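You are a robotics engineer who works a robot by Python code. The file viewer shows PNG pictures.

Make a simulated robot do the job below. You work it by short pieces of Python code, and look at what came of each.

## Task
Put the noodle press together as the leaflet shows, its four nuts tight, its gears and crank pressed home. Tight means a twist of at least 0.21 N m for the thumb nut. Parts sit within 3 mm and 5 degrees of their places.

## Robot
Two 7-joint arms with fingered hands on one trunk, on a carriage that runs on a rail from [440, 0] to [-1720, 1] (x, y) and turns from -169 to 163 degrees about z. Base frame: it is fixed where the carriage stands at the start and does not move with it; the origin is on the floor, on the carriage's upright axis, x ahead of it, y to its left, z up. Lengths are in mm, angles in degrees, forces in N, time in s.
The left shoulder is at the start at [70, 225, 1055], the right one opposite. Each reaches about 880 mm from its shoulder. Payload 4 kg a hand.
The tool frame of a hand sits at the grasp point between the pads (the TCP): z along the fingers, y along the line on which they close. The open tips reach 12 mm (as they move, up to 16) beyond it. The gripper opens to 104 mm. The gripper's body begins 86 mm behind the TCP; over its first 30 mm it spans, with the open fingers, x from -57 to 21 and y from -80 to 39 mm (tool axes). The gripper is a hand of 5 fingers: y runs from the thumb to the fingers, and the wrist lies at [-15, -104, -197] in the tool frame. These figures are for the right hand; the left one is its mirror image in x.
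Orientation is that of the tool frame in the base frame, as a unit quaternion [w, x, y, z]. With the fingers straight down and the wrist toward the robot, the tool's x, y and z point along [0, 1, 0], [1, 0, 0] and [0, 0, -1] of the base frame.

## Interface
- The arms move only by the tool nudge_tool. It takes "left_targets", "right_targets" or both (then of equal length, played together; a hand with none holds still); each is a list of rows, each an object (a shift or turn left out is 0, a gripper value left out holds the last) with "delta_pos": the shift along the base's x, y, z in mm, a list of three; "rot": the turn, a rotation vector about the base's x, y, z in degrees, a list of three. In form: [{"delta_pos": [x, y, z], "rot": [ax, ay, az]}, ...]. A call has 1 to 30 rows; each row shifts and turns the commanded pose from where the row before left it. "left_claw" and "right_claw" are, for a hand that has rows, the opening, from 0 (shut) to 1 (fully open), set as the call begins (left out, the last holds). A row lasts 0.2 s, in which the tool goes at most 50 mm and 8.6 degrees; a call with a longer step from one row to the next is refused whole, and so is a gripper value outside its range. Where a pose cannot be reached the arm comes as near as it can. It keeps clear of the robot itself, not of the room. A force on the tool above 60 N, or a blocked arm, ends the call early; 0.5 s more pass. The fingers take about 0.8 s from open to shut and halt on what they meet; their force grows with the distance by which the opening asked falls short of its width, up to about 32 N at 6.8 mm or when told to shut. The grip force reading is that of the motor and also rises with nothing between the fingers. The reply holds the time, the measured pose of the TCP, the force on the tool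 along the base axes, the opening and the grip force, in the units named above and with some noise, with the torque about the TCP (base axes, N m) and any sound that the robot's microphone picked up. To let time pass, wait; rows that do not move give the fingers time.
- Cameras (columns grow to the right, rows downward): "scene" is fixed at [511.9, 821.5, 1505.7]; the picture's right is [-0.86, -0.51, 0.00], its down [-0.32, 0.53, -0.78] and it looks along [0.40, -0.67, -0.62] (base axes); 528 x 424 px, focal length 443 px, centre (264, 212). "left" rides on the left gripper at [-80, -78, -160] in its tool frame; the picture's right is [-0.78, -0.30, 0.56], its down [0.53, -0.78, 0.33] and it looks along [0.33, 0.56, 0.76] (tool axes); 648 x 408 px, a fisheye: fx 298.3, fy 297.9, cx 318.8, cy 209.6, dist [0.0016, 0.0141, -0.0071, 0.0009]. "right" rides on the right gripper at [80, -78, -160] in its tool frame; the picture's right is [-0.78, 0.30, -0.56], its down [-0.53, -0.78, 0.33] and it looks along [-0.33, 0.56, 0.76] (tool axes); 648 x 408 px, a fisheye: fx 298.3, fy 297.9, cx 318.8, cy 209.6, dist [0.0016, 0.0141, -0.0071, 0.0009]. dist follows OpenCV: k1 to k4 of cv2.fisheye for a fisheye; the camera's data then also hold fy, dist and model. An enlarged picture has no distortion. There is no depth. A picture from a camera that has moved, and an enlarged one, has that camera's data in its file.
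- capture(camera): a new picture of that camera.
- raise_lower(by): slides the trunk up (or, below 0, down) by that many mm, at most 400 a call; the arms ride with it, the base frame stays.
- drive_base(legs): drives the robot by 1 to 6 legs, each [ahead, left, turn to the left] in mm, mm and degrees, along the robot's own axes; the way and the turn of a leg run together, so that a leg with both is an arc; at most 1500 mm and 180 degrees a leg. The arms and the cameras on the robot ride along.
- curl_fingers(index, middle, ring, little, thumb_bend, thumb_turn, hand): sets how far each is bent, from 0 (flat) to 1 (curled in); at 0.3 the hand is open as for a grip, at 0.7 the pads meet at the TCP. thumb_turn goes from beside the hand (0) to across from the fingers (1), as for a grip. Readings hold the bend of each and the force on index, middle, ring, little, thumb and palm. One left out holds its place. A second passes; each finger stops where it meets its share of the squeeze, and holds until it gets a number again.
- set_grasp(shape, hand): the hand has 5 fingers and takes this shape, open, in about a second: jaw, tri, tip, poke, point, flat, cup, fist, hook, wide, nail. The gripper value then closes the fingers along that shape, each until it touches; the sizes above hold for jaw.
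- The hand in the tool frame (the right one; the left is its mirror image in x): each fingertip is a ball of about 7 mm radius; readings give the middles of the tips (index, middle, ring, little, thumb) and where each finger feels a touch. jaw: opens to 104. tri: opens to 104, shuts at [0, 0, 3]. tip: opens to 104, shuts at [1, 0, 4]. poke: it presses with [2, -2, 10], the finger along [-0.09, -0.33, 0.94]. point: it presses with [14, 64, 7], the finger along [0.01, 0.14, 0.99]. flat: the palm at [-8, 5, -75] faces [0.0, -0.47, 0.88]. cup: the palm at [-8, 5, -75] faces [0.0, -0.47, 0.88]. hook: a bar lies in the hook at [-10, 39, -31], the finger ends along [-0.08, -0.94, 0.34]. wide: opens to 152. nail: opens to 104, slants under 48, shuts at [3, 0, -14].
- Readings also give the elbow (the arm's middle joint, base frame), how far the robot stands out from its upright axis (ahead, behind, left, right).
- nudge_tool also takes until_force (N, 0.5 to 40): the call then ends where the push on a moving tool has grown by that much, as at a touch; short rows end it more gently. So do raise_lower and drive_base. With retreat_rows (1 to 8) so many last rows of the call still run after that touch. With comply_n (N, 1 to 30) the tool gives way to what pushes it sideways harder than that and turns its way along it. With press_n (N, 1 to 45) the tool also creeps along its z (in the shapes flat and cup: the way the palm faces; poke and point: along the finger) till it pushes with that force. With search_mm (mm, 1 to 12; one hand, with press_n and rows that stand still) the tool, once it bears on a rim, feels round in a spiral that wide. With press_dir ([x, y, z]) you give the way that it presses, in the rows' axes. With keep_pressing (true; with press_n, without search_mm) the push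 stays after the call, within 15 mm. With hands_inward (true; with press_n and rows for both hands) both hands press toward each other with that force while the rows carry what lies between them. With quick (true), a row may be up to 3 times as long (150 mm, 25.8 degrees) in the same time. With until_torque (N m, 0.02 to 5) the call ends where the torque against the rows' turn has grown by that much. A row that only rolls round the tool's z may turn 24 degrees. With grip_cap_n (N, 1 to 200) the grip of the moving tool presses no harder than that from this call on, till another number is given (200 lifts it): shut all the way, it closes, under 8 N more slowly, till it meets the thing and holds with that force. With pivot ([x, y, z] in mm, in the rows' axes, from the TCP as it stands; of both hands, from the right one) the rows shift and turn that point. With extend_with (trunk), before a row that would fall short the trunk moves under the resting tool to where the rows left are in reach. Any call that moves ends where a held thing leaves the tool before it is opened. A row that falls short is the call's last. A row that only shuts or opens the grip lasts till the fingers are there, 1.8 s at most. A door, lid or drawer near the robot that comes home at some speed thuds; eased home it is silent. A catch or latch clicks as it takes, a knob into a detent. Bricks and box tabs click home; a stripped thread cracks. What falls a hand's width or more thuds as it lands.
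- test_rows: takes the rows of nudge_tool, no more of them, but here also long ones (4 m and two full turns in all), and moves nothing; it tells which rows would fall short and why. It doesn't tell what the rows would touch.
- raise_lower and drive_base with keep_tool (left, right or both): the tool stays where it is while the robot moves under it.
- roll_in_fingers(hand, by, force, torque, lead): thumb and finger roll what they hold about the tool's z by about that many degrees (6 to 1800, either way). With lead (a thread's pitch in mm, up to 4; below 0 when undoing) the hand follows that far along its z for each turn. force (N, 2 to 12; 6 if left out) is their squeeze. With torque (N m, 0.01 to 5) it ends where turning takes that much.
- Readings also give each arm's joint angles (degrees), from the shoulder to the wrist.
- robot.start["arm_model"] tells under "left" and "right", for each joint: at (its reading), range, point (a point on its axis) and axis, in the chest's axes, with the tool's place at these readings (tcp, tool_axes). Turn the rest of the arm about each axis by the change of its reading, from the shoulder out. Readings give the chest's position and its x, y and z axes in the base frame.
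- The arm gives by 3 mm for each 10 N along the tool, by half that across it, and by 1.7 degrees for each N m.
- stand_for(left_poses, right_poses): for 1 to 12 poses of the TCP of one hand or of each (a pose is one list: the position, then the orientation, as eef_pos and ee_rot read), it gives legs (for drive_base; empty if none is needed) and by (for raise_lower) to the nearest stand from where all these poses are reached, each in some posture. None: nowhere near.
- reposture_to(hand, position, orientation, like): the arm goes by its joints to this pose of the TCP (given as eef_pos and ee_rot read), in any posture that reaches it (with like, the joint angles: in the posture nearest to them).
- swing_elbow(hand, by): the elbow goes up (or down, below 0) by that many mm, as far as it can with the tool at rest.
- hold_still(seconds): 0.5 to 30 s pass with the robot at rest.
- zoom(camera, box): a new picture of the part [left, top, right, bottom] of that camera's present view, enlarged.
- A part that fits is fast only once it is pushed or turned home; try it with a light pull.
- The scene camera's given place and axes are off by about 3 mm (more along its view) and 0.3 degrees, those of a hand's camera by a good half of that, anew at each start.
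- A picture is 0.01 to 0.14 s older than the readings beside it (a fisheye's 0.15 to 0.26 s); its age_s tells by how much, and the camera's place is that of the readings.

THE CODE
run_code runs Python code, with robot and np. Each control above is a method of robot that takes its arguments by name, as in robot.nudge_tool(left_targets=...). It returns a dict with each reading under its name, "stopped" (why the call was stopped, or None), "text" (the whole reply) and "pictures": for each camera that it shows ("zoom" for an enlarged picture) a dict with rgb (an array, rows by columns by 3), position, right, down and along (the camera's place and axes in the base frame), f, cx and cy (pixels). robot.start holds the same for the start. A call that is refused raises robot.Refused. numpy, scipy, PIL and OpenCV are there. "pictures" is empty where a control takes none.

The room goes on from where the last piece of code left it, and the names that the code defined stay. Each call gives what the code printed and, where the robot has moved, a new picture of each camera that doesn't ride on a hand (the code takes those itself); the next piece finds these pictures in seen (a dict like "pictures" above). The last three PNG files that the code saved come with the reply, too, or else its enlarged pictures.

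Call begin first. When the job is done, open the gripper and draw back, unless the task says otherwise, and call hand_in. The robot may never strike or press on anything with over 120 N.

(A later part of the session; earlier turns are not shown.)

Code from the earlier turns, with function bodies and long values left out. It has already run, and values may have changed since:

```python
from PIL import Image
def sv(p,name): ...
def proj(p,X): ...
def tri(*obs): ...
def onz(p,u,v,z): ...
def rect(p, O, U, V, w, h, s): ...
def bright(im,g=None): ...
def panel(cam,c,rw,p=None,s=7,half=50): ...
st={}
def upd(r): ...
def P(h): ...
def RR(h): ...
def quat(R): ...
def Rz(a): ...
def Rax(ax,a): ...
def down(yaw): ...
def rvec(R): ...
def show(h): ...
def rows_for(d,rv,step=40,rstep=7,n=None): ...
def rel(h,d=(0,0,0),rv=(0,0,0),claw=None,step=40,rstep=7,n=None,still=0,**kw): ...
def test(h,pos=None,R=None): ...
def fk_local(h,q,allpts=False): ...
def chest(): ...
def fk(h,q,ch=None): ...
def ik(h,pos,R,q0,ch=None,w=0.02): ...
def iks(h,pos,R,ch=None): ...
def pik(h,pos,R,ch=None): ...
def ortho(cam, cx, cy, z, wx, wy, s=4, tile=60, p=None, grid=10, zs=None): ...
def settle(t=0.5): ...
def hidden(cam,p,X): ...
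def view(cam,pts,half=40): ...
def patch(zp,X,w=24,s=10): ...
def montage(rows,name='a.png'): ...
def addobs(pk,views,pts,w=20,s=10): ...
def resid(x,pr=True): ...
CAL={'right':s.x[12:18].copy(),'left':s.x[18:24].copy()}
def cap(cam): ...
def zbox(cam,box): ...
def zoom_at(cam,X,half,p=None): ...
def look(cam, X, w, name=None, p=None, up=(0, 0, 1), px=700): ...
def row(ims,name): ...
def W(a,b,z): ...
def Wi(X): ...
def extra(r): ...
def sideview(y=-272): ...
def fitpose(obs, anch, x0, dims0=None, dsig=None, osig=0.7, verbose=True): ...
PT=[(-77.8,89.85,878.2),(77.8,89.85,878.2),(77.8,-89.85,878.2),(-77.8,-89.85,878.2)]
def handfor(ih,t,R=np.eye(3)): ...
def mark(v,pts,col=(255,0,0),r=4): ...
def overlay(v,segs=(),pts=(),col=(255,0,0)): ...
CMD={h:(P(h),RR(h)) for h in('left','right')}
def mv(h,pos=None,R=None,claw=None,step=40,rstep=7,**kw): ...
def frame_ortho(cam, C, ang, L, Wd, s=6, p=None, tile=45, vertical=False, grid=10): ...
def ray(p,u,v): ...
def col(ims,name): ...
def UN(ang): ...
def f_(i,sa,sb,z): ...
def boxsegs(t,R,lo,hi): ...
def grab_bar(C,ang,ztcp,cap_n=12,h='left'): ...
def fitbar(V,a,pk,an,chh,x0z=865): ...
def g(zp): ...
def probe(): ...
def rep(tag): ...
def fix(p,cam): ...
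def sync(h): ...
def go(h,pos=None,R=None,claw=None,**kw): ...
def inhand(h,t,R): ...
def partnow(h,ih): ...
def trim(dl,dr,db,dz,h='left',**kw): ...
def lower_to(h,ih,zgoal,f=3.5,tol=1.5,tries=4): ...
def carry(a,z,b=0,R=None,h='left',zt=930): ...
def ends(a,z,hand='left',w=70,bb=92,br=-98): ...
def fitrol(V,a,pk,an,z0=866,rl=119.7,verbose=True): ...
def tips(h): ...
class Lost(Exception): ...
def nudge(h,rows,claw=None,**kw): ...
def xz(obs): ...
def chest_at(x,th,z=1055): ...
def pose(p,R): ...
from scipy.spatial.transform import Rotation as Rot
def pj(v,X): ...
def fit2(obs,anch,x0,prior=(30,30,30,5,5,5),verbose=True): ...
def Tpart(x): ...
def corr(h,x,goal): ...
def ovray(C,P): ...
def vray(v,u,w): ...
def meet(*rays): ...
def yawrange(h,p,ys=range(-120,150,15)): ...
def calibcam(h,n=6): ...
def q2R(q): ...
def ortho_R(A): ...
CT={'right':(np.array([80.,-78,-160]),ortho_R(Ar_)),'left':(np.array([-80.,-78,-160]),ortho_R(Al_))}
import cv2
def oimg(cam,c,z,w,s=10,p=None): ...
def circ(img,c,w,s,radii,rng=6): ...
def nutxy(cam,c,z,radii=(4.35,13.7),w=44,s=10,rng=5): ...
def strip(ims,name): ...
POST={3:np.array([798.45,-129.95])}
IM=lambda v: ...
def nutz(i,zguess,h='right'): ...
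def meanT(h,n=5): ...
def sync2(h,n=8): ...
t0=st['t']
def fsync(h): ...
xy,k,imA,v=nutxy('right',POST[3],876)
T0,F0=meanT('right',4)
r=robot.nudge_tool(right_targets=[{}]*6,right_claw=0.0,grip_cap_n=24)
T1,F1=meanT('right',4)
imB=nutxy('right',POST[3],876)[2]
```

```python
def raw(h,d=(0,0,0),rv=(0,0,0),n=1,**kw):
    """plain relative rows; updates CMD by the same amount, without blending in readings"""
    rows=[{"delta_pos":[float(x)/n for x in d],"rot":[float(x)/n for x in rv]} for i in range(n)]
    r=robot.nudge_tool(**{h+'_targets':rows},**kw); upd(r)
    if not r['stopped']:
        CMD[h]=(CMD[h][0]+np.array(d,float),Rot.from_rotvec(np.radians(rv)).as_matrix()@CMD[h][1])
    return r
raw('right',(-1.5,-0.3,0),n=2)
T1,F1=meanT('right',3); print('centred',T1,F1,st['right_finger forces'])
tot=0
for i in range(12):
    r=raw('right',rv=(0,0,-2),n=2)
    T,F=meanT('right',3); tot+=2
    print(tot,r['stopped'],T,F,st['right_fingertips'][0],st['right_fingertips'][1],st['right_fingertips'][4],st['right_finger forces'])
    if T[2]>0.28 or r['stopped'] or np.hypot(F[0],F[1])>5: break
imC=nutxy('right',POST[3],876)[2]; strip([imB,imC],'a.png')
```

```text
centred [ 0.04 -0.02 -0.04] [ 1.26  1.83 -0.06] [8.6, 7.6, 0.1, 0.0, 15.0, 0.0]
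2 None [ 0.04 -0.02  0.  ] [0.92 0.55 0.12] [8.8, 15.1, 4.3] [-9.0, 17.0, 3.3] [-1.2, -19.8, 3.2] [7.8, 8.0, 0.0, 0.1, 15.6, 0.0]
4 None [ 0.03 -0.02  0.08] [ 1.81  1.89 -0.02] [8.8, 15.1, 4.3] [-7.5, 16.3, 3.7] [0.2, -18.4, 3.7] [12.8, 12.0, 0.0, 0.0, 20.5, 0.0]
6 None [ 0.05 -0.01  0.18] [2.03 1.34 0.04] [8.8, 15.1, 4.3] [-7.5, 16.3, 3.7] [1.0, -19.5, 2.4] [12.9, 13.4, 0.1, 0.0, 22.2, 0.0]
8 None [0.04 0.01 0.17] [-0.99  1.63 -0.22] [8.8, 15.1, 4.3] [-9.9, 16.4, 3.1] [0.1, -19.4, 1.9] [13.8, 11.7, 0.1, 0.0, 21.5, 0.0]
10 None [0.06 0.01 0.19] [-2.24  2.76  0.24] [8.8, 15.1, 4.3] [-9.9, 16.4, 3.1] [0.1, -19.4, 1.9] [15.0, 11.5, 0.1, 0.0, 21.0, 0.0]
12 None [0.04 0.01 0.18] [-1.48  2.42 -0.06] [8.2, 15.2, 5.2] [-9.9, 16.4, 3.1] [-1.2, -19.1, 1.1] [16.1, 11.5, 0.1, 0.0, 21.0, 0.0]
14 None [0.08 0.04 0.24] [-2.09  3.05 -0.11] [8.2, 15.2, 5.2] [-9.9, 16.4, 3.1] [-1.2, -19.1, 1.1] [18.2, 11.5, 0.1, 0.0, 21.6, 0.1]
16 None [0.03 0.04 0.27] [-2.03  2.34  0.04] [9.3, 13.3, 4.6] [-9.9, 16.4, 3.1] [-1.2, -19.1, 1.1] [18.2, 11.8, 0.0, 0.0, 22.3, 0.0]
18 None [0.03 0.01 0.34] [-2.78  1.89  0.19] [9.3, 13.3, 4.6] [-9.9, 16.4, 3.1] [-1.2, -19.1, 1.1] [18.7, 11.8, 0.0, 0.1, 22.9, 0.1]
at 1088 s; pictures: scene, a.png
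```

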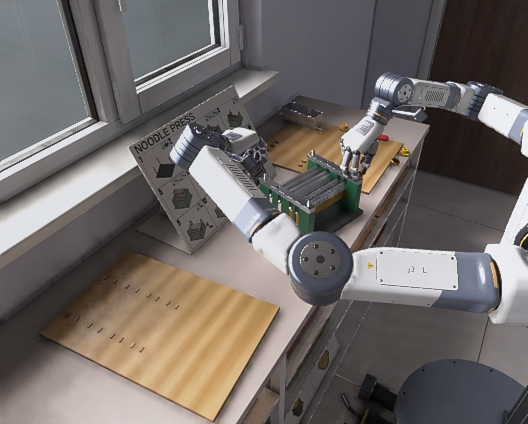

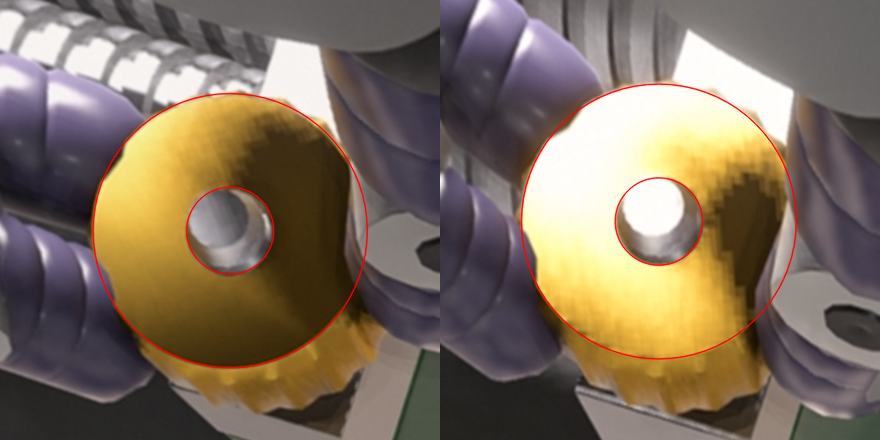

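```python
r=robot.nudge_tool(right_targets=[{}]*5,right_claw=0.42); upd(r); show('right')
raw('right',(0,0,50),n=5); settle(0.5); fsync('right')
r=robot.set_grasp(shape='tip',hand='right'); upd(r)
N2=np.array([962.,-508])
go('right',(900,-400,900),down(10),claw=0.42)
go('right',(N2[0],N2[1],800),down(10)); settle(0.5); show('right'); print(st['right_joint angles'])
xy,k,im,v=nutxy('right',N2,763.2); print(xy,k); 
pr=cap('right'); sv(pr,'b.png'); im.save('a.png')
```

```text
right t 1089.8 pos [ 800.  -129.6  876.3] y [0.39 0.92 0.01] z [ 0.01  0.01 -1.  ] F [0.4, -0.3, -0.7] T [0.03, 0.01, 0.01] gap 44.9 grip 0.1 ff [0.1, 0.0, 0.0, 0.0, 0.0, 0.1] stop None
sync2 right [ 798.3 -129.8  926.5] was [ 797.73 -130.1   925.73] sd [0. 0. 0.]
right t 1097.8 pos [ 964.9 -508.6  799.6] y [ 0.98  0.17 -0.01] z [-0.01 -0.01 -1.  ] F [0.3, -0.5, 0.1] T [-0.01, -0.02, 0.0] gap 42.4 grip 0.0 ff [0.0, 0.0, 0.0, 0.1, 0.0, 0.0] stop None
[73.4, 63.2, -67.4, 64.4, 87.0, -57.7, -12.1]
[ 962.   -506.26] 1.0089252475005528
at 1098 s; pictures: scene, b.png, a.png
```

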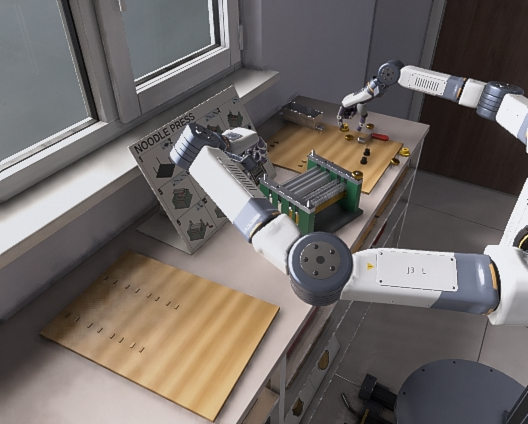

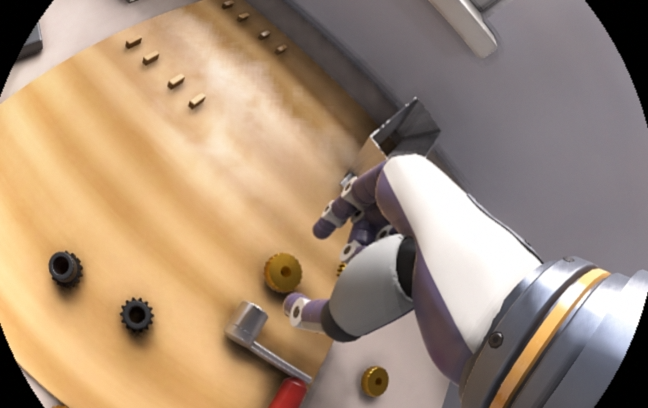

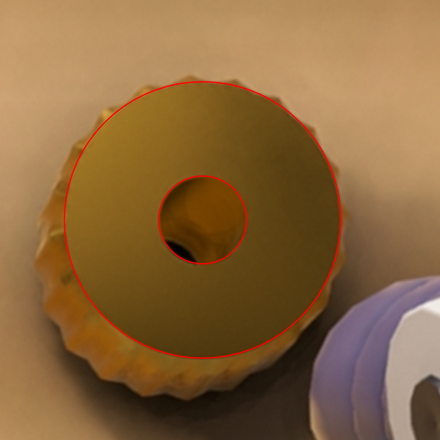

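```python
def capt(h):
    p=dict(robot.capture(camera=h)['pictures'][h]); k=CAL[h]
    c=CMD[h][0]+CMD[h][1]@CT[h][0]; Rc=CMD[h][1]@CT[h][1]
    p['position']=c+Rc@k[:3]; Rn=Rc@Rot.from_rotvec(np.radians(k[3:])).as_matrix()
    p['right'],p['down'],p['along']=Rn.T; p['fixed']=True; p['cam']=h; p['tcp'],p['R']=CMD[h]
    return p
def toolxy(h,z,radii=(4.35,13.7),w=44,s=10,rng=5,c=None):
    c=CMD[h][0][:2].copy() if c is None else np.array(c,float)
    img,v=oimg(h,c,z,w,s,p=capt(h)); xy,k,pc=circ(img,c,w,s,radii,rng)
    im=img.copy()
    for r_ in radii: cv2.circle(im,(int(pc[0]*16),int(pc[1]*16)),int(r_*k*s*16),(255,0,0),1,cv2.LINE_AA,4)
    return xy-CMD[h][0][:2],k,Image.fromarray(im)
def picknut(xy,yaw,zsurf=750.0,h='right',ztop=None):
    ztop=ztop or zsurf+13.2
    go(h,(xy[0],xy[1],ztop+35),down(yaw),claw=0.42)
    go(h,(xy[0],xy[1],ztop+16),down(yaw),step=10); settle(0.5)
    o,k,im0=toolxy(h,ztop); print('offset',o,k)
    raw(h,(o[0],o[1],0),n=2)
    r=rel(h,(0,0,-13),step=3,until_force=2.5)
    if not r['stopped']: r=rel(h,(0,0,-7),step=0.7,until_force=2)
    print('touch z',CMD[h][0][2],bool(r['stopped']))
    raw(h,(0,0,0.8),n=2); zg=CMD[h][0][2]
    r=robot.nudge_tool(**{h+'_targets':[{}]*6,h+'_claw':0.0},grip_cap_n=10); upd(r); show(h)
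    rel(h,(0,0,16),step=4,still=1); rel(h,(0,0,30),step=10,still=2); show(h)
    o,k,im1=toolxy(h,CMD[h][0][2]-0.3); print('in hand',o,k,st[h+'_fingertips'][0],st[h+'_fingertips'][4])
    return [im0,im1]
N2=np.array([962.5,-506.5])
strip(picknut(N2,70),'a.png')
```

```text
>> right hand out of reach, approached as far as the arm can: row 8 (row 8: the arm is stretched; short by 1.0 mm and 5.0 degrees)
  >> right hand out of reach, approached as far as the arm can: row 1 (row 1: the arm is stretched; short by 6.0 mm and 3.0 degrees)
offset [-0.34 -1.85] 0.9958837242548026
touch z 778.4999999999997 False
right t 1110.2 pos [ 958.4 -506.4  779.2] y [ 0.51  0.86 -0.  ] z [ 0. -0. -1.] F [-0.2, 0.7, 0.3] T [0.0, 0.05, 0.0] gap 0.0 grip 10.1 ff [0.0, 0.0, 0.1, 0.0, 0.0, 0.0] stop None
right t 1113.3 pos [ 959.7 -507.1  825.6] y [ 0.51  0.86 -0.  ] z [-0. -0. -1.] F [0.0, -0.2, 0.5] T [-0.01, 0.02, -0.02] gap 0.0 grip 9.9 ff [0.0, 0.0, 0.0, 0.1, 0.0, 0.0] stop None
in hand [ 2.48 -1.56] 1.0212265741182673 [2.0, 0.0, 3.2] [-7.6, -2.3, 0.7]
at 1114 s; pictures: scene, a.png
```

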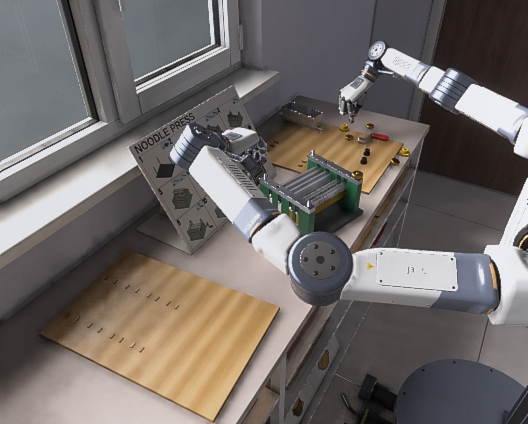

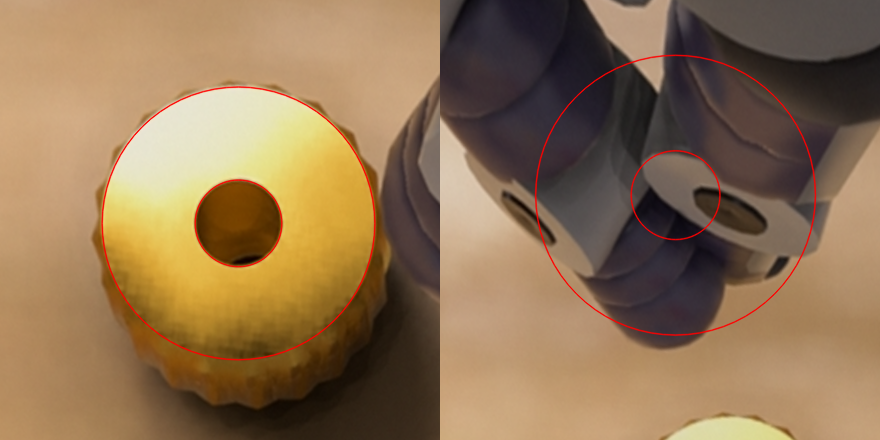

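```python
_upd0=upd
class Short(Exception): pass
def chk(r):
    if 'out of reach' in r['text']: raise Short([l for l in r['text'].split('\n') if 'out of reach' in l])
    return r
_go0=go
def go(h,pos=None,R=None,claw=None,**kw):
    r=_go0(h,pos,R,claw,**kw)
    if pos is not None and not kw.get('until_force') and np.linalg.norm(CMD[h][0]-np.array(pos,float))>3: raise Short((CMD[h][0],pos))
    return r
rel('right',still=4,claw=0.42)
r=robot.drive_base(legs=[[80,0,0]],keep_tool='both'); upd(r); print(r['stopped'],st['robot x, y, heading'])
settle(0.5); sync('left'); sync('right')
strip(picknut(N2,70),'a.png')
```

```text
None [310.7, -2.9, 0.2]
  >> right hand out of reach, approached as far as the arm can: row 1 (row 1: joint 4 at its end (1 is at the shoulder); short by 11.0 mm and 4.0 degrees)
Traceback (most recent call last):
  File "code169", line 14, in <module>
    strip(picknut(N2,70),'a.png')
          ~~~~~~~^^^^^^^
  File "code168", line 15, in picknut
    go(h,(xy[0],xy[1],ztop+35),down(yaw),claw=0.42)
    ~~^^^^^^^^^^^^^^^^^^^^^^^^^^^^^^^^^^^^^^^^^^^^^
  File "code169", line 9, in go
    if pos is not None and not kw.get('until_force') and np.linalg.norm(CMD[h][0]-np.array(pos,float))>3: raise Short((CMD[h][0],pos))
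                                                                                                          ^^^^^^^^^^^^^^^^^^^^^^^^^^^^
Short: (array([ 962.1, -507.9,  821.8]), (np.float64(962.5), np.float64(-506.5), 798.2))
at 1121 s; pictures: scene
```

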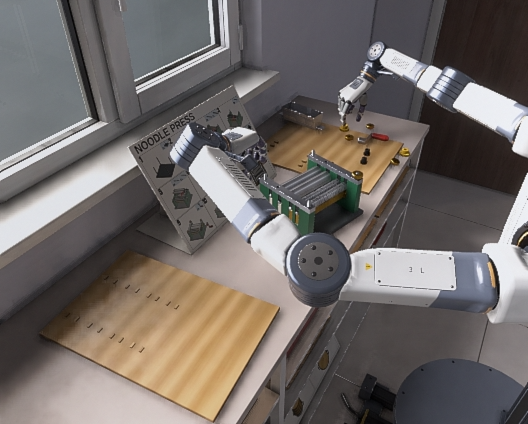

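```python
go('right',(880,-480,880),down(55))
r=robot.drive_base(legs=[[75,0,0]]); upd(r); print(r['stopped'],st['robot x, y, heading'])
settle(0.5); sync('left'); sync('right'); show('left'); show('right')
go('left',(980,110,965),Rax([1,0,0],-25)@down(-90))
strip(picknut(N2,70),'a.png')
```

```text
None [388.1, -2.5, 0.3]
left t 1124.8 pos [1046.4   99.3  965. ] y [ 0.   -0.91  0.42] z [ 0.   -0.42 -0.91] F [0.3, 0.6, 0.4] T [0.0, 0.02, 0.0] gap 39.7 grip 0.2 ff [0.0, 0.0, 0.0, 0.0, 0.0, 0.0] stop None
right t 1124.8 pos [ 953.1 -478.3  880.9] y [0.58 0.82 0.  ] z [ 0.  0. -1.] F [-0.1, -0.1, 0.7] T [-0.01, 0.02, 0.01] gap 43.1 grip 0.1 ff [0.0, 0.0, 0.1, 0.1, 0.1, 0.1] stop None
offset [-2.01 -0.82] 0.9964964348227421
  >> stopped in row 10 (right hand): the force on the tool changed by as much as was asked; the commanded pose now lies on the row's line, as far along as the tool got
touch z 761.8 True
right t 1136.3 pos [ 959.8 -507.7  762.3] y [ 0.34  0.94 -0.  ] z [-0. -0. -1.] F [-0.5, -0.4, -0.2] T [0.0, 0.01, 0.01] gap 21.5 grip 9.6 ff [9.5, 0.0, 0.0, 0.1, 9.4, 0.0] stop None
right t 1138.5 pos [ 959.8 -509.1  807.8] y [ 0.34  0.94 -0.  ] z [-0. -0. -1.] F [0.0, 0.6, -1.2] T [0.01, 0.01, 0.02] gap 21.5 grip 10.3 ff [9.3, 0.0, 0.0, 0.0, 9.2, 0.0] stop None
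in hand [ 1.43 -0.74] 0.9937372753621959 [0.2, 17.7, 3.4] [-0.1, -20.1, 3.8]
at 1139 s; pictures: scene, a.png
```

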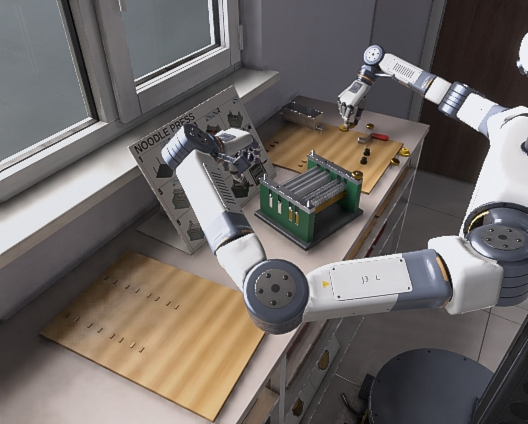

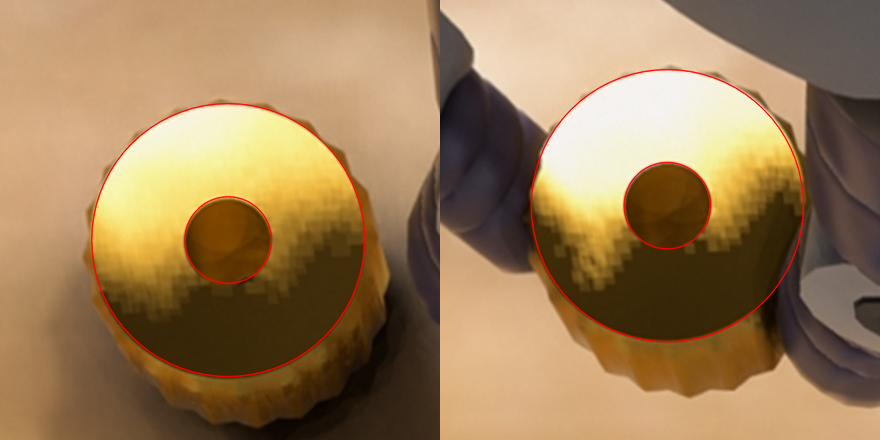

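```python
go('left',(1000,250,930),Rax([1,0,0],-25)@down(-90))
def hoverpost(i,yaws=(30,80),h='right'):
    pw=W(*PT[i])[:2]+np.array([-0.7,-0.4]); ims=[]; res=[]
    for y in yaws:
        go(h,(pw[0],pw[1],928),down(y),step=25,rstep=6); settle(0.5)
        o,k,im=toolxy(h,878.2,radii=(3.0,),w=30,s=14,rng=3); ims.append(im); res.append(o+CMD[h][0][:2]); print(y,o,res[-1],round(k,3),st[h+'_joint angles'],st[h+'_elbow'])
    POST[i]=np.mean(res,0)
    o2,k,im=toolxy(h,CMD[h][0][2]-0.3); print('nut in hand',o2,k); ims.append(im)
    return o,o2,ims
go('right',(960,-450,928),down(50),step=25)
op,on,ims=hoverpost(1); strip(ims,'a.png')
```

```text
30 [-1.01  0.15] [1000.23   -4.61] 0.995 [82.4, 20.5, -61.5, 89.2, 61.3, -84.2, 31.6] [779.6, -328.0, 991.0]
80 [-0.31  0.14] [1000.57   -4.66] 0.987 [81.5, 17.0, -55.2, 70.6, 88.9, -85.0, -29.7] [786.0, -307.7, 987.6]
nut in hand [ 3.04 -0.32] 1.002560582981291
at 1150 s; pictures: scene, a.png
```

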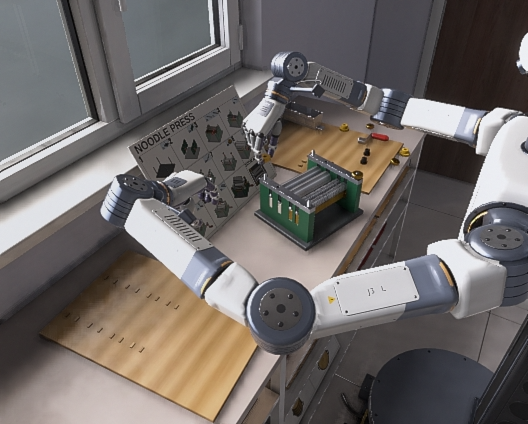

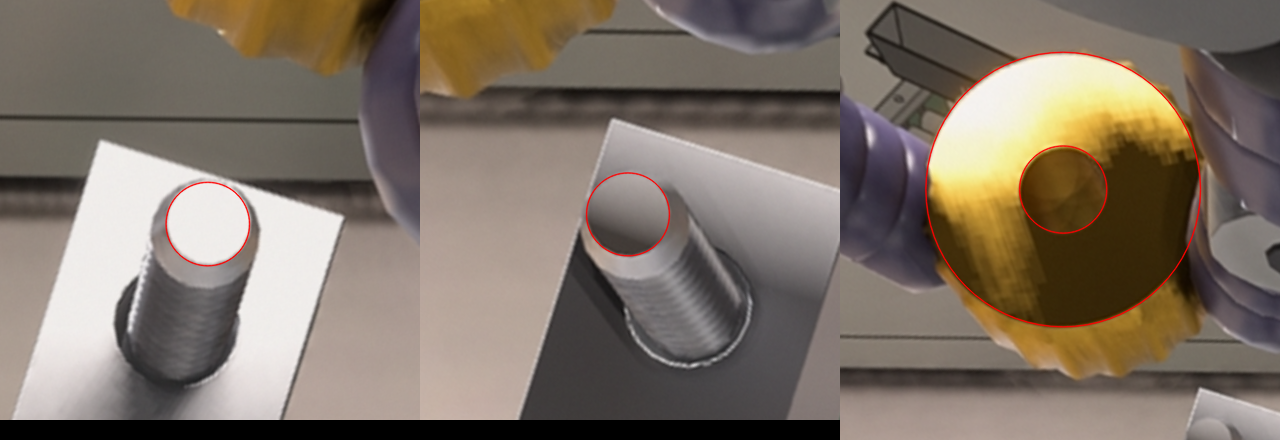

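```python
d=op-on
raw('right',(d[0],d[1],-31),n=4); rel('right',still=2)
o2,k,im=toolxy('right',CMD['right'][0][2]-0.3); print('nut in hand',o2,k)
d=on-o2; raw('right',(d[0],d[1],0),n=2)
vb=look('left',(POST[1][0],POST[1][1],885),60,px=440)
r=rel('right',(0,0,-12),step=1.2,until_force=2.5); show('right'); print(CMD['right'][0])
o3,k,im3=toolxy('right',CMD['right'][0][2]-0.3); print('nut in hand',o3,k)
va=look('left',(POST[1][0],POST[1][1],878),60,px=440)
strip([im,IM(vb),im3,IM(va)],'a.png')
```

```text
nut in hand [ 1.67 -0.54] 1.0067903294884968
right t 1154.5 pos [1000.1   -4.1  884.5] y [ 0.17  0.98 -0.  ] z [ 0. -0. -1.] F [0.2, -0.6, -0.7] T [0.03, 0.01, 0.02] gap 22.4 grip 10.0 ff [9.5, 0.0, 0.1, 0.1, 9.2, 0.1] stop None
[999.08  -4.12 884.92]
nut in hand [ 2.07 -0.78] 1.0053678640145418
at 1155 s; pictures: scene, a.png
```

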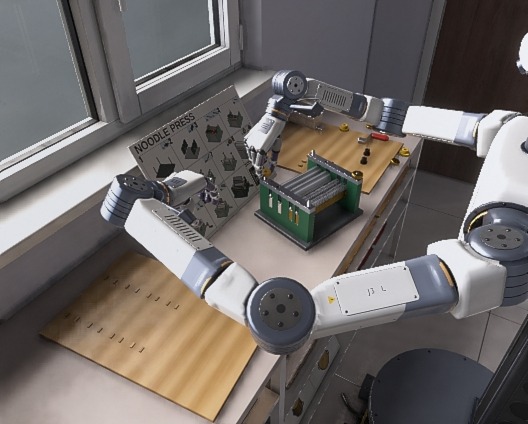

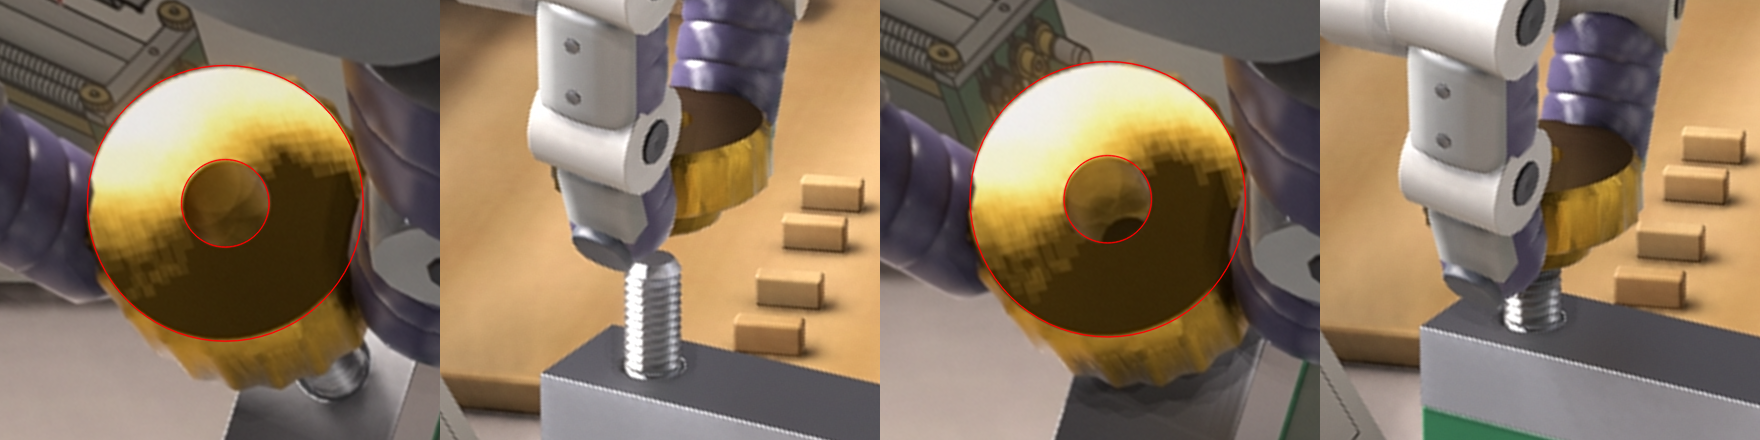

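```python
def centre_on_nut(ztop,h='right'):
    settle(0.5); o,k,im=toolxy(h,ztop); raw(h,(o[0],o[1],0),n=2); print('centre shift',o,round(k,3)); return im
def tipdepth(ztop,h='right'):
    """height of the post tip over the nut's top, from the parallax between hole and tip"""
    o,k,im=toolxy(h,ztop); c=CMD[h][0][:2]+o
    o2,k2,im2=toolxy(h,ztop,radii=(3.0,),w=16,s=24,rng=2.2,c=c)
    C=capt(h)['position']; d=np.r_[c,ztop]-C; u=d[:2]/np.linalg.norm(d[:2])
    return float((o2-o)@u*(-d[2])/np.linalg.norm(d[:2])),im,im2
def startnut(i,h='right'):
    r=rel(h,(0,0,-9),step=0.8,until_force=2.5); print('bears at',CMD[h][0][2])
    raw(h,(0,0,0.5),n=1)
    r=robot.nudge_tool(**{h+'_targets':[{}]*5,h+'_claw':0.38}); upd(r)
    raw(h,(0,0,880.3-CMD[h][0][2]),n=2)
    im=centre_on_nut(880.6,h)
    r=robot.nudge_tool(**{h+'_targets':[{}]*6,h+'_claw':0.0},grip_cap_n=9); upd(r); show(h)
    keep=CMD[h][0].copy(); R0=CMD[h][1].copy()
    r=robot.nudge_tool(**{h+'_targets':[{"rot":[0,0,-7]}]*12},press_n=3,until_torque=0.15); upd(r); print('start turn',r['stopped']); chk(r)
    r=robot.nudge_tool(**{h+'_targets':[{}]*5,h+'_claw':0.38}); upd(r); show(h)
    sync(h)
    go(h,(keep[0],keep[1],880.0),down(73),rstep=8); go(h,(keep[0],keep[1],880.0),down(73))
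    im2=centre_on_nut(880.3,h)
    return [im,im2]
ims=startnut(1)
r=robot.roll_in_fingers(hand='right',by=1080,force=6,torque=0.1,lead=1.25); upd(r); print(r['text'][-120:])
settle(0.5); sync('right'); show('right')
dz,im,im2=tipdepth(877); print('tip over nut',dz)
strip(ims+[im,im2],'a.png')
```

```text
>> stopped in row 7 (right hand): the force on the tool changed by as much as was asked; the commanded pose now lies on the row's line, as far along as the tool got
bears at 880.0
centre shift [ 1.05 -0.71] 1.011
right t 1162.5 pos [1000.4   -4.9  881.5] y [0.17 0.98 0.  ] z [ 0. -0. -1.] F [0.2, 2.7, 0.4] T [0.05, 0.0, -0.02] gap 20.9 grip 9.1 ff [9.9, 0.0, 0.1, 0.0, 7.3, 0.0] stop None
start turn None
right t 1168.2 pos [1001.9   -4.1  880.7] y [ 1.   -0.07  0.  ] z [ 0.  0. -1.] F [-1.0, 0.0, 0.5] T [0.01, -0.01, 0.01] gap 39.9 grip 0.1 ff [0.0, 0.1, 0.1, 0.0, 0.0, 0.0] stop None
centre shift [2.62 0.88] 1.017
, 0.5, 1025.9]
chest axes: [[1.0, 0.0052, 0.0], [-0.0052, 1.0, 0.0], [0.0, 0.0, 1.0]]
fingers rolled: 1077.0
strokes: 26
right t 1226.9 pos [1002.1   -5.5  874.8] y [ 0.29  0.96 -0.  ] z [-0. -0. -1.] F [-0.6, 0.2, 0.4] T [0.01, 0.0, -0.01] gap 34.2 grip 0.1 ff [0.0, 0.1, 0.0, 0.1, 0.0, 0.1] stop None
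tip over nut 2.0422799336408914
at 1227 s; pictures: scene, a.png
```

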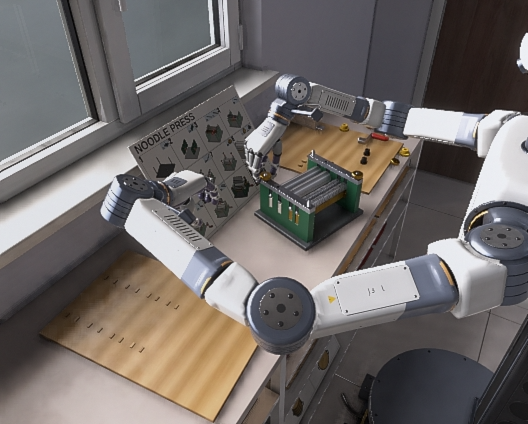

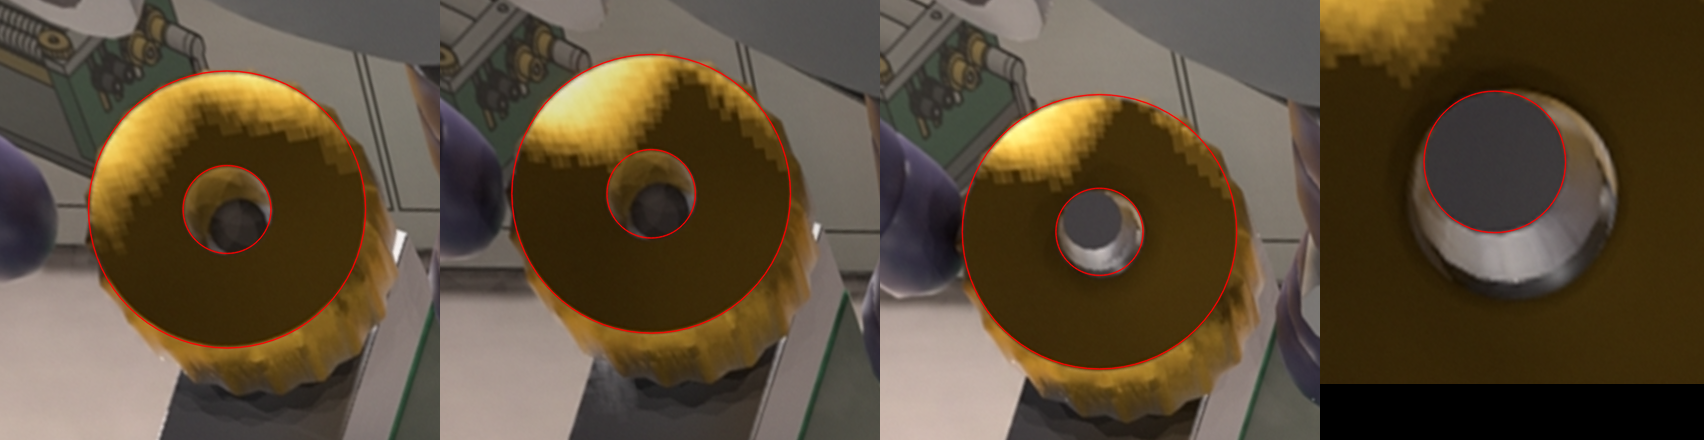

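```python
raw('right',(0,0,876.2-CMD['right'][0][2]),n=2)
centre_on_nut(876)
r=robot.roll_in_fingers(hand='right',by=500,force=7,torque=0.1,lead=1.25); upd(r); print(r['text'][-120:])
settle(0.5); sync('right'); show('right')
dz,im,im2=tipdepth(876); print('tip over nut',dz)
def tri_ready(i,yaw=92,h='right'):
    rel(h,(0,0,45),step=12,still=1)
    r=robot.set_grasp(shape='tri',hand=h); upd(r)
    go(h,(POST[i][0],POST[i][1],915),down(yaw),claw=0.40)
    mv(h,(POST[i][0],POST[i][1],876.6),down(yaw),step=6,until_force=3); rel(h,still=2)
    return centre_on_nut(876,h)
def tri_turn(goal=0.31,maxdeg=40,h='right',stepdeg=2):
    r=robot.nudge_tool(**{h+'_targets':[{}]*6,h+'_claw':0.0},grip_cap_n=24); upd(r)
    T,F=meanT(h,2); print('shut',T,F,st[h+'_finger forces'],st[h+'_fingertips'][0],st[h+'_fingertips'][1],st[h+'_fingertips'][4])
    tot=0; best=0
    while tot<maxdeg:
        dd=np.array([F[0],F[1],0])*0.15 if np.hypot(F[0],F[1])>1.5 else np.zeros(3)
        r=raw(h,dd,rv=(0,0,-stepdeg),n=2); chk(r)
        T,F=meanT(h,3); tot+=stepdeg; best=max(best,T[2])
        ff=st[h+'_finger forces']; print(tot,'Tz %.2f'%T[2],F.round(1),ff[0],ff[1],ff[4],st[h+'_fingertips'][4],[l for l in r['text'].split('\n') if 'sound' in l or 'heard' in l or 'crack' in l])
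        if T[2]>=goal or r['stopped'] or np.hypot(F[0],F[1])>6 or abs(F[2])>3: break
    im=toolxy(h,876)[2]
    r=robot.nudge_tool(**{h+'_targets':[{}]*5,h+'_claw':0.42}); upd(r)
    return best,tot,im
imA=tri_ready(1)
best,tot,imB=tri_turn(); print(best,tot)
strip([im,imA,imB],'a.png')
```

```text
centre shift [-0.95  0.65] 1.006
.0, 0.0], [0.0, 0.0, 1.0]]
fingers rolled: 100.0
strokes: 4
stopped: the twist at the wrist rose to the torque asked for
right t 1253.5 pos [1000.5    1.2  874.6] y [0.88 0.48 0.  ] z [ 0.  0. -1.] F [0.5, -0.7, -0.4] T [0.0, 0.04, -0.02] gap 34.8 grip 0.0 ff [0.0, 0.0, 0.0, 0.0, 0.0, 0.0] stop None
tip over nut 2.206195132404396
centre shift [ 0.17 -0.46] 1.004
shut [ 0.01  0.01 -0.02] [-1.94  0.28  0.09] [7.8, 10.4, 0.0, 0.0, 18.1, 0.1] [9.4, 15.6, 3.1] [-8.9, 16.7, 3.8] [-0.2, -19.0, 3.6]
2 Tz -0.02 [-0.7  0.2 -0.1] 6.3 9.9 15.3 [-0.2, -19.0, 3.6] []
4 Tz 0.11 [-3.   1.3 -0.1] 9.8 12.9 20.7 [0.5, -18.0, 2.0] []
6 Tz 0.12 [-3.6 -0.5  0.2] 9.1 12.5 21.2 [-1.3, -18.8, 1.0] []
8 Tz 0.09 [-0.5  0.7  0.1] 7.0 11.9 15.2 [-1.0, -19.0, 4.0] []
10 Tz 0.21 [-3.6  0.2  0.1] 10.6 13.0 21.1 [-1.6, -19.1, 0.9] []
12 Tz 0.17 [-2.2  1.3 -0. ] 9.4 14.3 20.6 [-1.6, -19.1, 0.9] []
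14 Tz 0.21 [-1.8  2.2 -0.1] 8.9 15.8 20.9 [-1.9, -17.8, 1.5] []
16 Tz 0.26 [-3.  -0.5  0.1] 8.1 15.1 22.1 [-2.1, -18.8, 2.3] []
18 Tz 0.26 [-1.4  2.3  0.1] 7.1 16.1 20.6 [-0.3, -18.1, 1.7] []
20 Tz 0.23 [-2.   1.6  0.3] 5.7 16.7 21.1 [-0.8, -19.1, 1.7] []
22 Tz 0.21 [-2.   1.6 -0.1] 9.9 18.3 21.9 [-0.9, -18.6, 2.0] []
24 Tz 0.22 [-0.4  0.4  0.2] 8.6 16.8 21.8 [-1.1, -18.5, 1.5] []
26 Tz 0.23 [-0.9  0.9 -0.1] 5.4 16.0 22.2 [2.0, -17.5, 2.5] []
28 Tz 0.07 [-1.2  0.9 -0. ] 4.0 13.1 16.4 [-0.1, -18.4, 2.2] []
30 Tz 0.03 [-1.4  0.4  0.1] 5.7 15.7 21.4 [-0.7, -17.2, 1.6] []
32 Tz 0.12 [-1.8  1.8 -0.1] 6.3 17.7 22.3 [-0.7, -17.2, 1.6] []
34 Tz 0.23 [-2.9  0.9  0.2] 3.8 15.7 20.5 [-1.1, -17.7, 1.2] []
36 Tz 0.08 [-0.2 -0.8  0. ] 12.3 25.6 21.7 [1.9, -17.2, 2.4] []
38 Tz -0.01 [ 0.9 -1.1 -0.1] 6.3 15.9 15.9 [-0.3, -17.9, 1.5] []
40 Tz 0.00 [-1.4  2.5  0.1] 6.9 16.3 21.3 [-1.7, -18.2, 2.0] []
0.26 40
at 1312 s; pictures: scene, a.png
```

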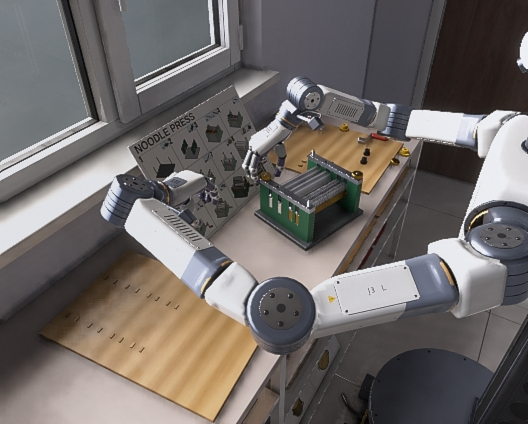

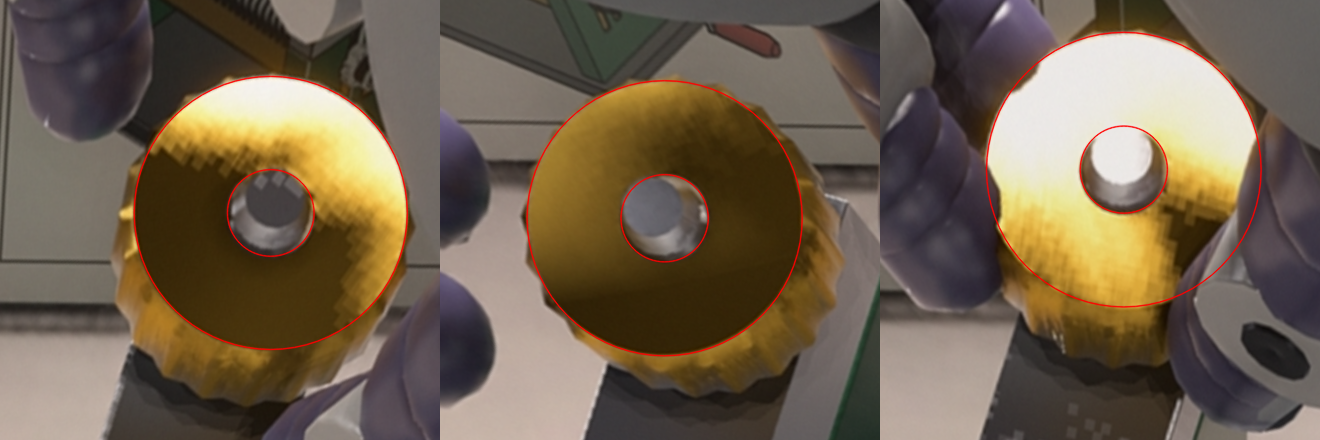

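```python
print([k for k in st.keys() if not k.startswith(('left_','right_','stopped in'))])
go('right',(POST[1][0],POST[1][1],876.6),down(90)); imA=centre_on_nut(876); imA=centre_on_nut(876)
def quick_turn(h='right',goal=0.3,deg=30,cap_=24,per=1.5):
    r=robot.nudge_tool(**{h+'_targets':[{}]*5,h+'_claw':0.0},grip_cap_n=cap_); upd(r); print('shut',st[h+'_torque'],st[h+'_wrist_force'],st[h+'_finger forces'])
    R0=q2R(st[h+'_ee_rot'])
    r=robot.nudge_tool(**{h+'_targets':[{"rot":[0,0,-per]}]*int(deg/per)},until_torque=goal); upd(r); chk(r)
    print(r['stopped'],'turned',rvec(q2R(st[h+'_ee_rot'])@R0.T)[2].round(1),st[h+'_torque'],st[h+'_wrist_force'],st[h+'_finger forces'])
    out=[]
    for i in range(3):
        r=robot.hold_still(seconds=0.5); upd(r); out.append((r[h+'_torque'][2],r[h+'_mean force']))
    print(out)
    sync(h); im=toolxy(h,876)[2]
    r=robot.nudge_tool(**{h+'_targets':[{}]*5,h+'_claw':0.42}); upd(r); sync(h)
    return im
imB=quick_turn()
strip([imA,imB],'a.png')
```

```text
['stopped', 'text', 't', 'trunk travel left (down, up)', 'robot x, y, heading', 'stands out', 'chest position', 'chest axes', 'right hand out of reach, approached as far as the arm can', "right joints allow a turn about the tool's z of", "left joints allow a turn about the tool's z of", 'cut short', 'fingers rolled', 'strokes']
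centre shift [ 0.29 -0.96] 1.01
centre shift [0.25 0.03] 1.006
shut [0.06, 0.02, 0.03] [-0.5, 1.2, -0.5] [12.1, 13.4, 0.0, 0.0, 22.2, 0.0]
stopped in row 11 (right hand): the torque grew by the amount asked; the commanded pose is now the measured one turned -14.8 [0.01, -0.01, 0.33] [0.6, 0.3, -0.1] [16.6, 9.3, 0.0, 0.1, 26.8, 0.0]
[(0.32, [0.85, 0.39, -0.1]), (0.36, [0.8, 0.36, -0.49]), (0.34, [2.14, 0.06, -0.06])]
at 1326 s; pictures: scene, a.png
```

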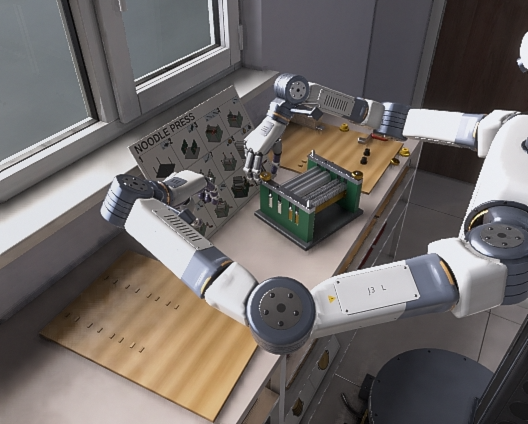

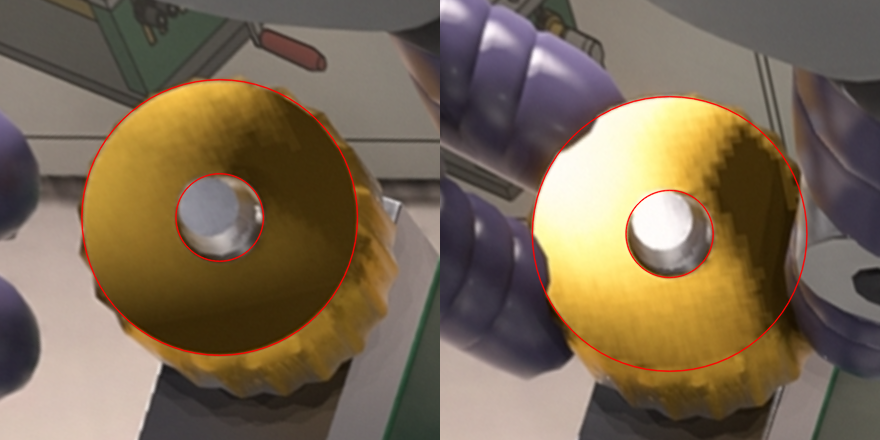

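```python
rel('right',(0,0,50),step=12,still=1)
r=robot.set_grasp(shape='tip',hand='right'); upd(r)
go('right',(960,-350,930),down(30),claw=0.42)
N3=np.array([915.,-620])
go('right',(N3[0],N3[1],860),down(0))
go('right',(N3[0],N3[1],800),down(0)); settle(0.5); show('right'); print(st['right_joint angles'])
o,k,im=toolxy('right',756.2,w=60,s=8,rng=14); print(o+CMD['right'][0][:2],k); N3=o+CMD['right'][0][:2]
pr=cap('right'); sv(pr,'b.png'); im.save('a.png')
```

```text
right t 1334.5 pos [ 914.3 -618.8  798.9] y [ 1. -0.  0.] z [ 0. -0. -1.] F [0.3, 0.2, 0.6] T [0.01, 0.01, 0.01] gap 42.8 grip 0.0 ff [0.1, 0.1, 0.0, 0.0, 0.0, 0.0] stop None
[37.8, 84.7, -38.2, 76.9, 93.1, -52.2, -12.0]
[ 916.77 -630.  ] 1.000611808918621
at 1335 s; pictures: scene, b.png, a.png
```

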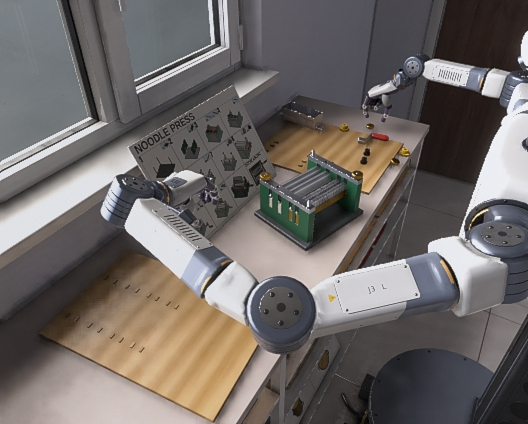

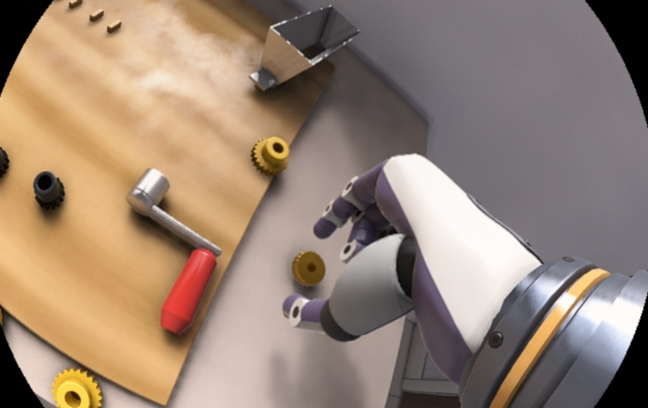

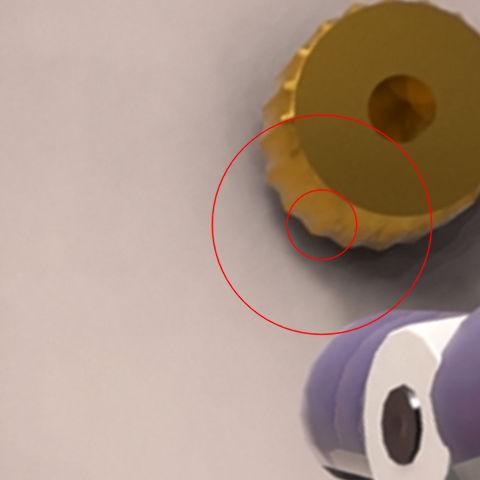

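```python
N3=np.array([931.5,-640.])
ims=picknut(N3,5,zsurf=743)
strip(ims,'a.png')
if st['right_finger_gap']>15:
    go('right',(930,-600,928),down(20),step=25)
    op,on,ims2=hoverpost(2); strip(ims2,'b.png')
```

```text
offset [ 0.06 -1.42] 0.9815774615517214
touch z 752.5381374999995 False
right t 1344.4 pos [ 933.  -641.   752.8] y [ 1.    0.09 -0.  ] z [-0.  0. -1.] F [0.6, 0.7, -0.3] T [-0.02, 0.0, -0.02] gap 25.1 grip 8.7 ff [8.4, 0.0, 0.0, 0.1, 8.2, 0.0] stop None
right t 1346.6 pos [ 932.3 -641.1  799.2] y [ 1.    0.09 -0.  ] z [-0.  0. -1.] F [-0.7, -0.6, 0.3] T [0.01, 0.0, -0.01] gap 25.1 grip 9.4 ff [8.4, 0.1, 0.1, 0.0, 8.2, 0.0] stop None
in hand [-0.22 -2.86] 1.0028476537727986 [-0.1, 17.6, 4.0] [0.6, -19.3, 2.7]
30 [0.7  0.51] [ 947.93 -175.94] 0.994 [72.0, 47.0, -48.6, 108.5, 70.9, -86.2, 22.6] [692.9, -461.8, 966.7]
80 [-0.11  0.26] [ 947.15 -176.06] 0.997 [72.2, 40.9, -44.6, 88.8, 97.1, -92.7, -35.0] [718.3, -434.0, 958.2]
nut in hand [ 3.22 -1.19] 1.0058073295192431
at 1356 s; pictures: scene, a.png, b.png
```

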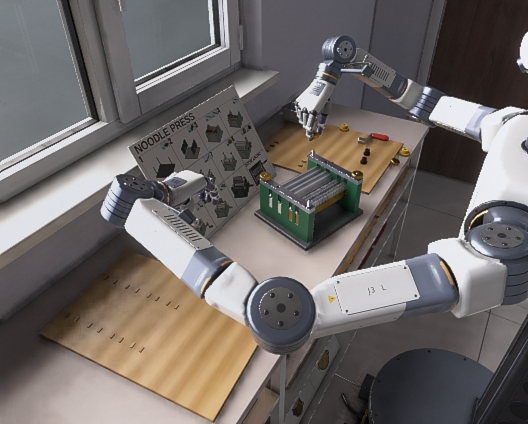

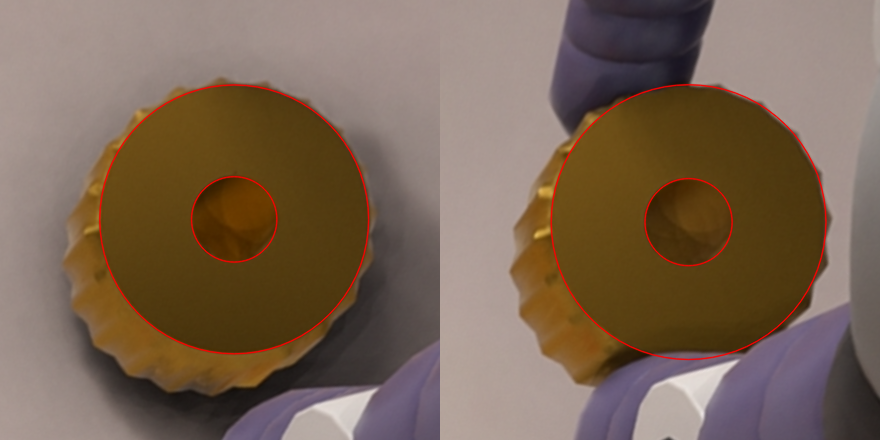

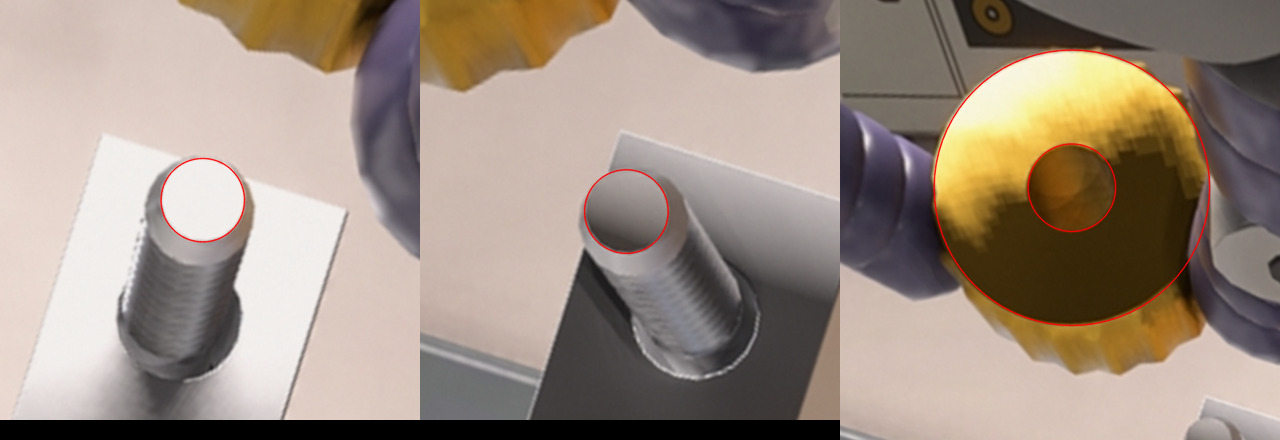

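```python
def putnut(i,op,on,h='right'):
    d=op-on
    raw(h,(d[0],d[1],-31),n=4); rel(h,still=2)
    o2,k,im=toolxy(h,CMD[h][0][2]-0.3); print('nut in hand',o2,k)
    d=on-o2; raw(h,(d[0],d[1],0),n=2)
    vb=look('left',(POST[i][0],POST[i][1],885),60,px=440)
    r=rel(h,(0,0,-12),step=1.2,until_force=2.5); show(h); print(CMD[h][0])
    o3,k,im3=toolxy(h,CMD[h][0][2]-0.3); print('nut in hand',o3,k)
    va=look('left',(POST[i][0],POST[i][1],878),60,px=440)
    strip([im,IM(vb),im3,IM(va)],'a.png')
putnut(2,op,on)
```

```text
nut in hand [ 2.87 -0.65] 0.9927510284896329
right t 1360.6 pos [ 942.8 -175.4  884.7] y [0.17 0.99 0.  ] z [ 0. -0. -1.] F [-1.3, -0.3, 0.4] T [0.01, -0.03, 0.01] gap 18.7 grip 9.6 ff [7.4, 0.0, 0.0, 0.0, 7.8, 0.0] stop None
[ 944.06 -175.42  884.95]
nut in hand [ 4.27 -2.28] 0.8855631802402862
at 1361 s; pictures: scene, a.png
```

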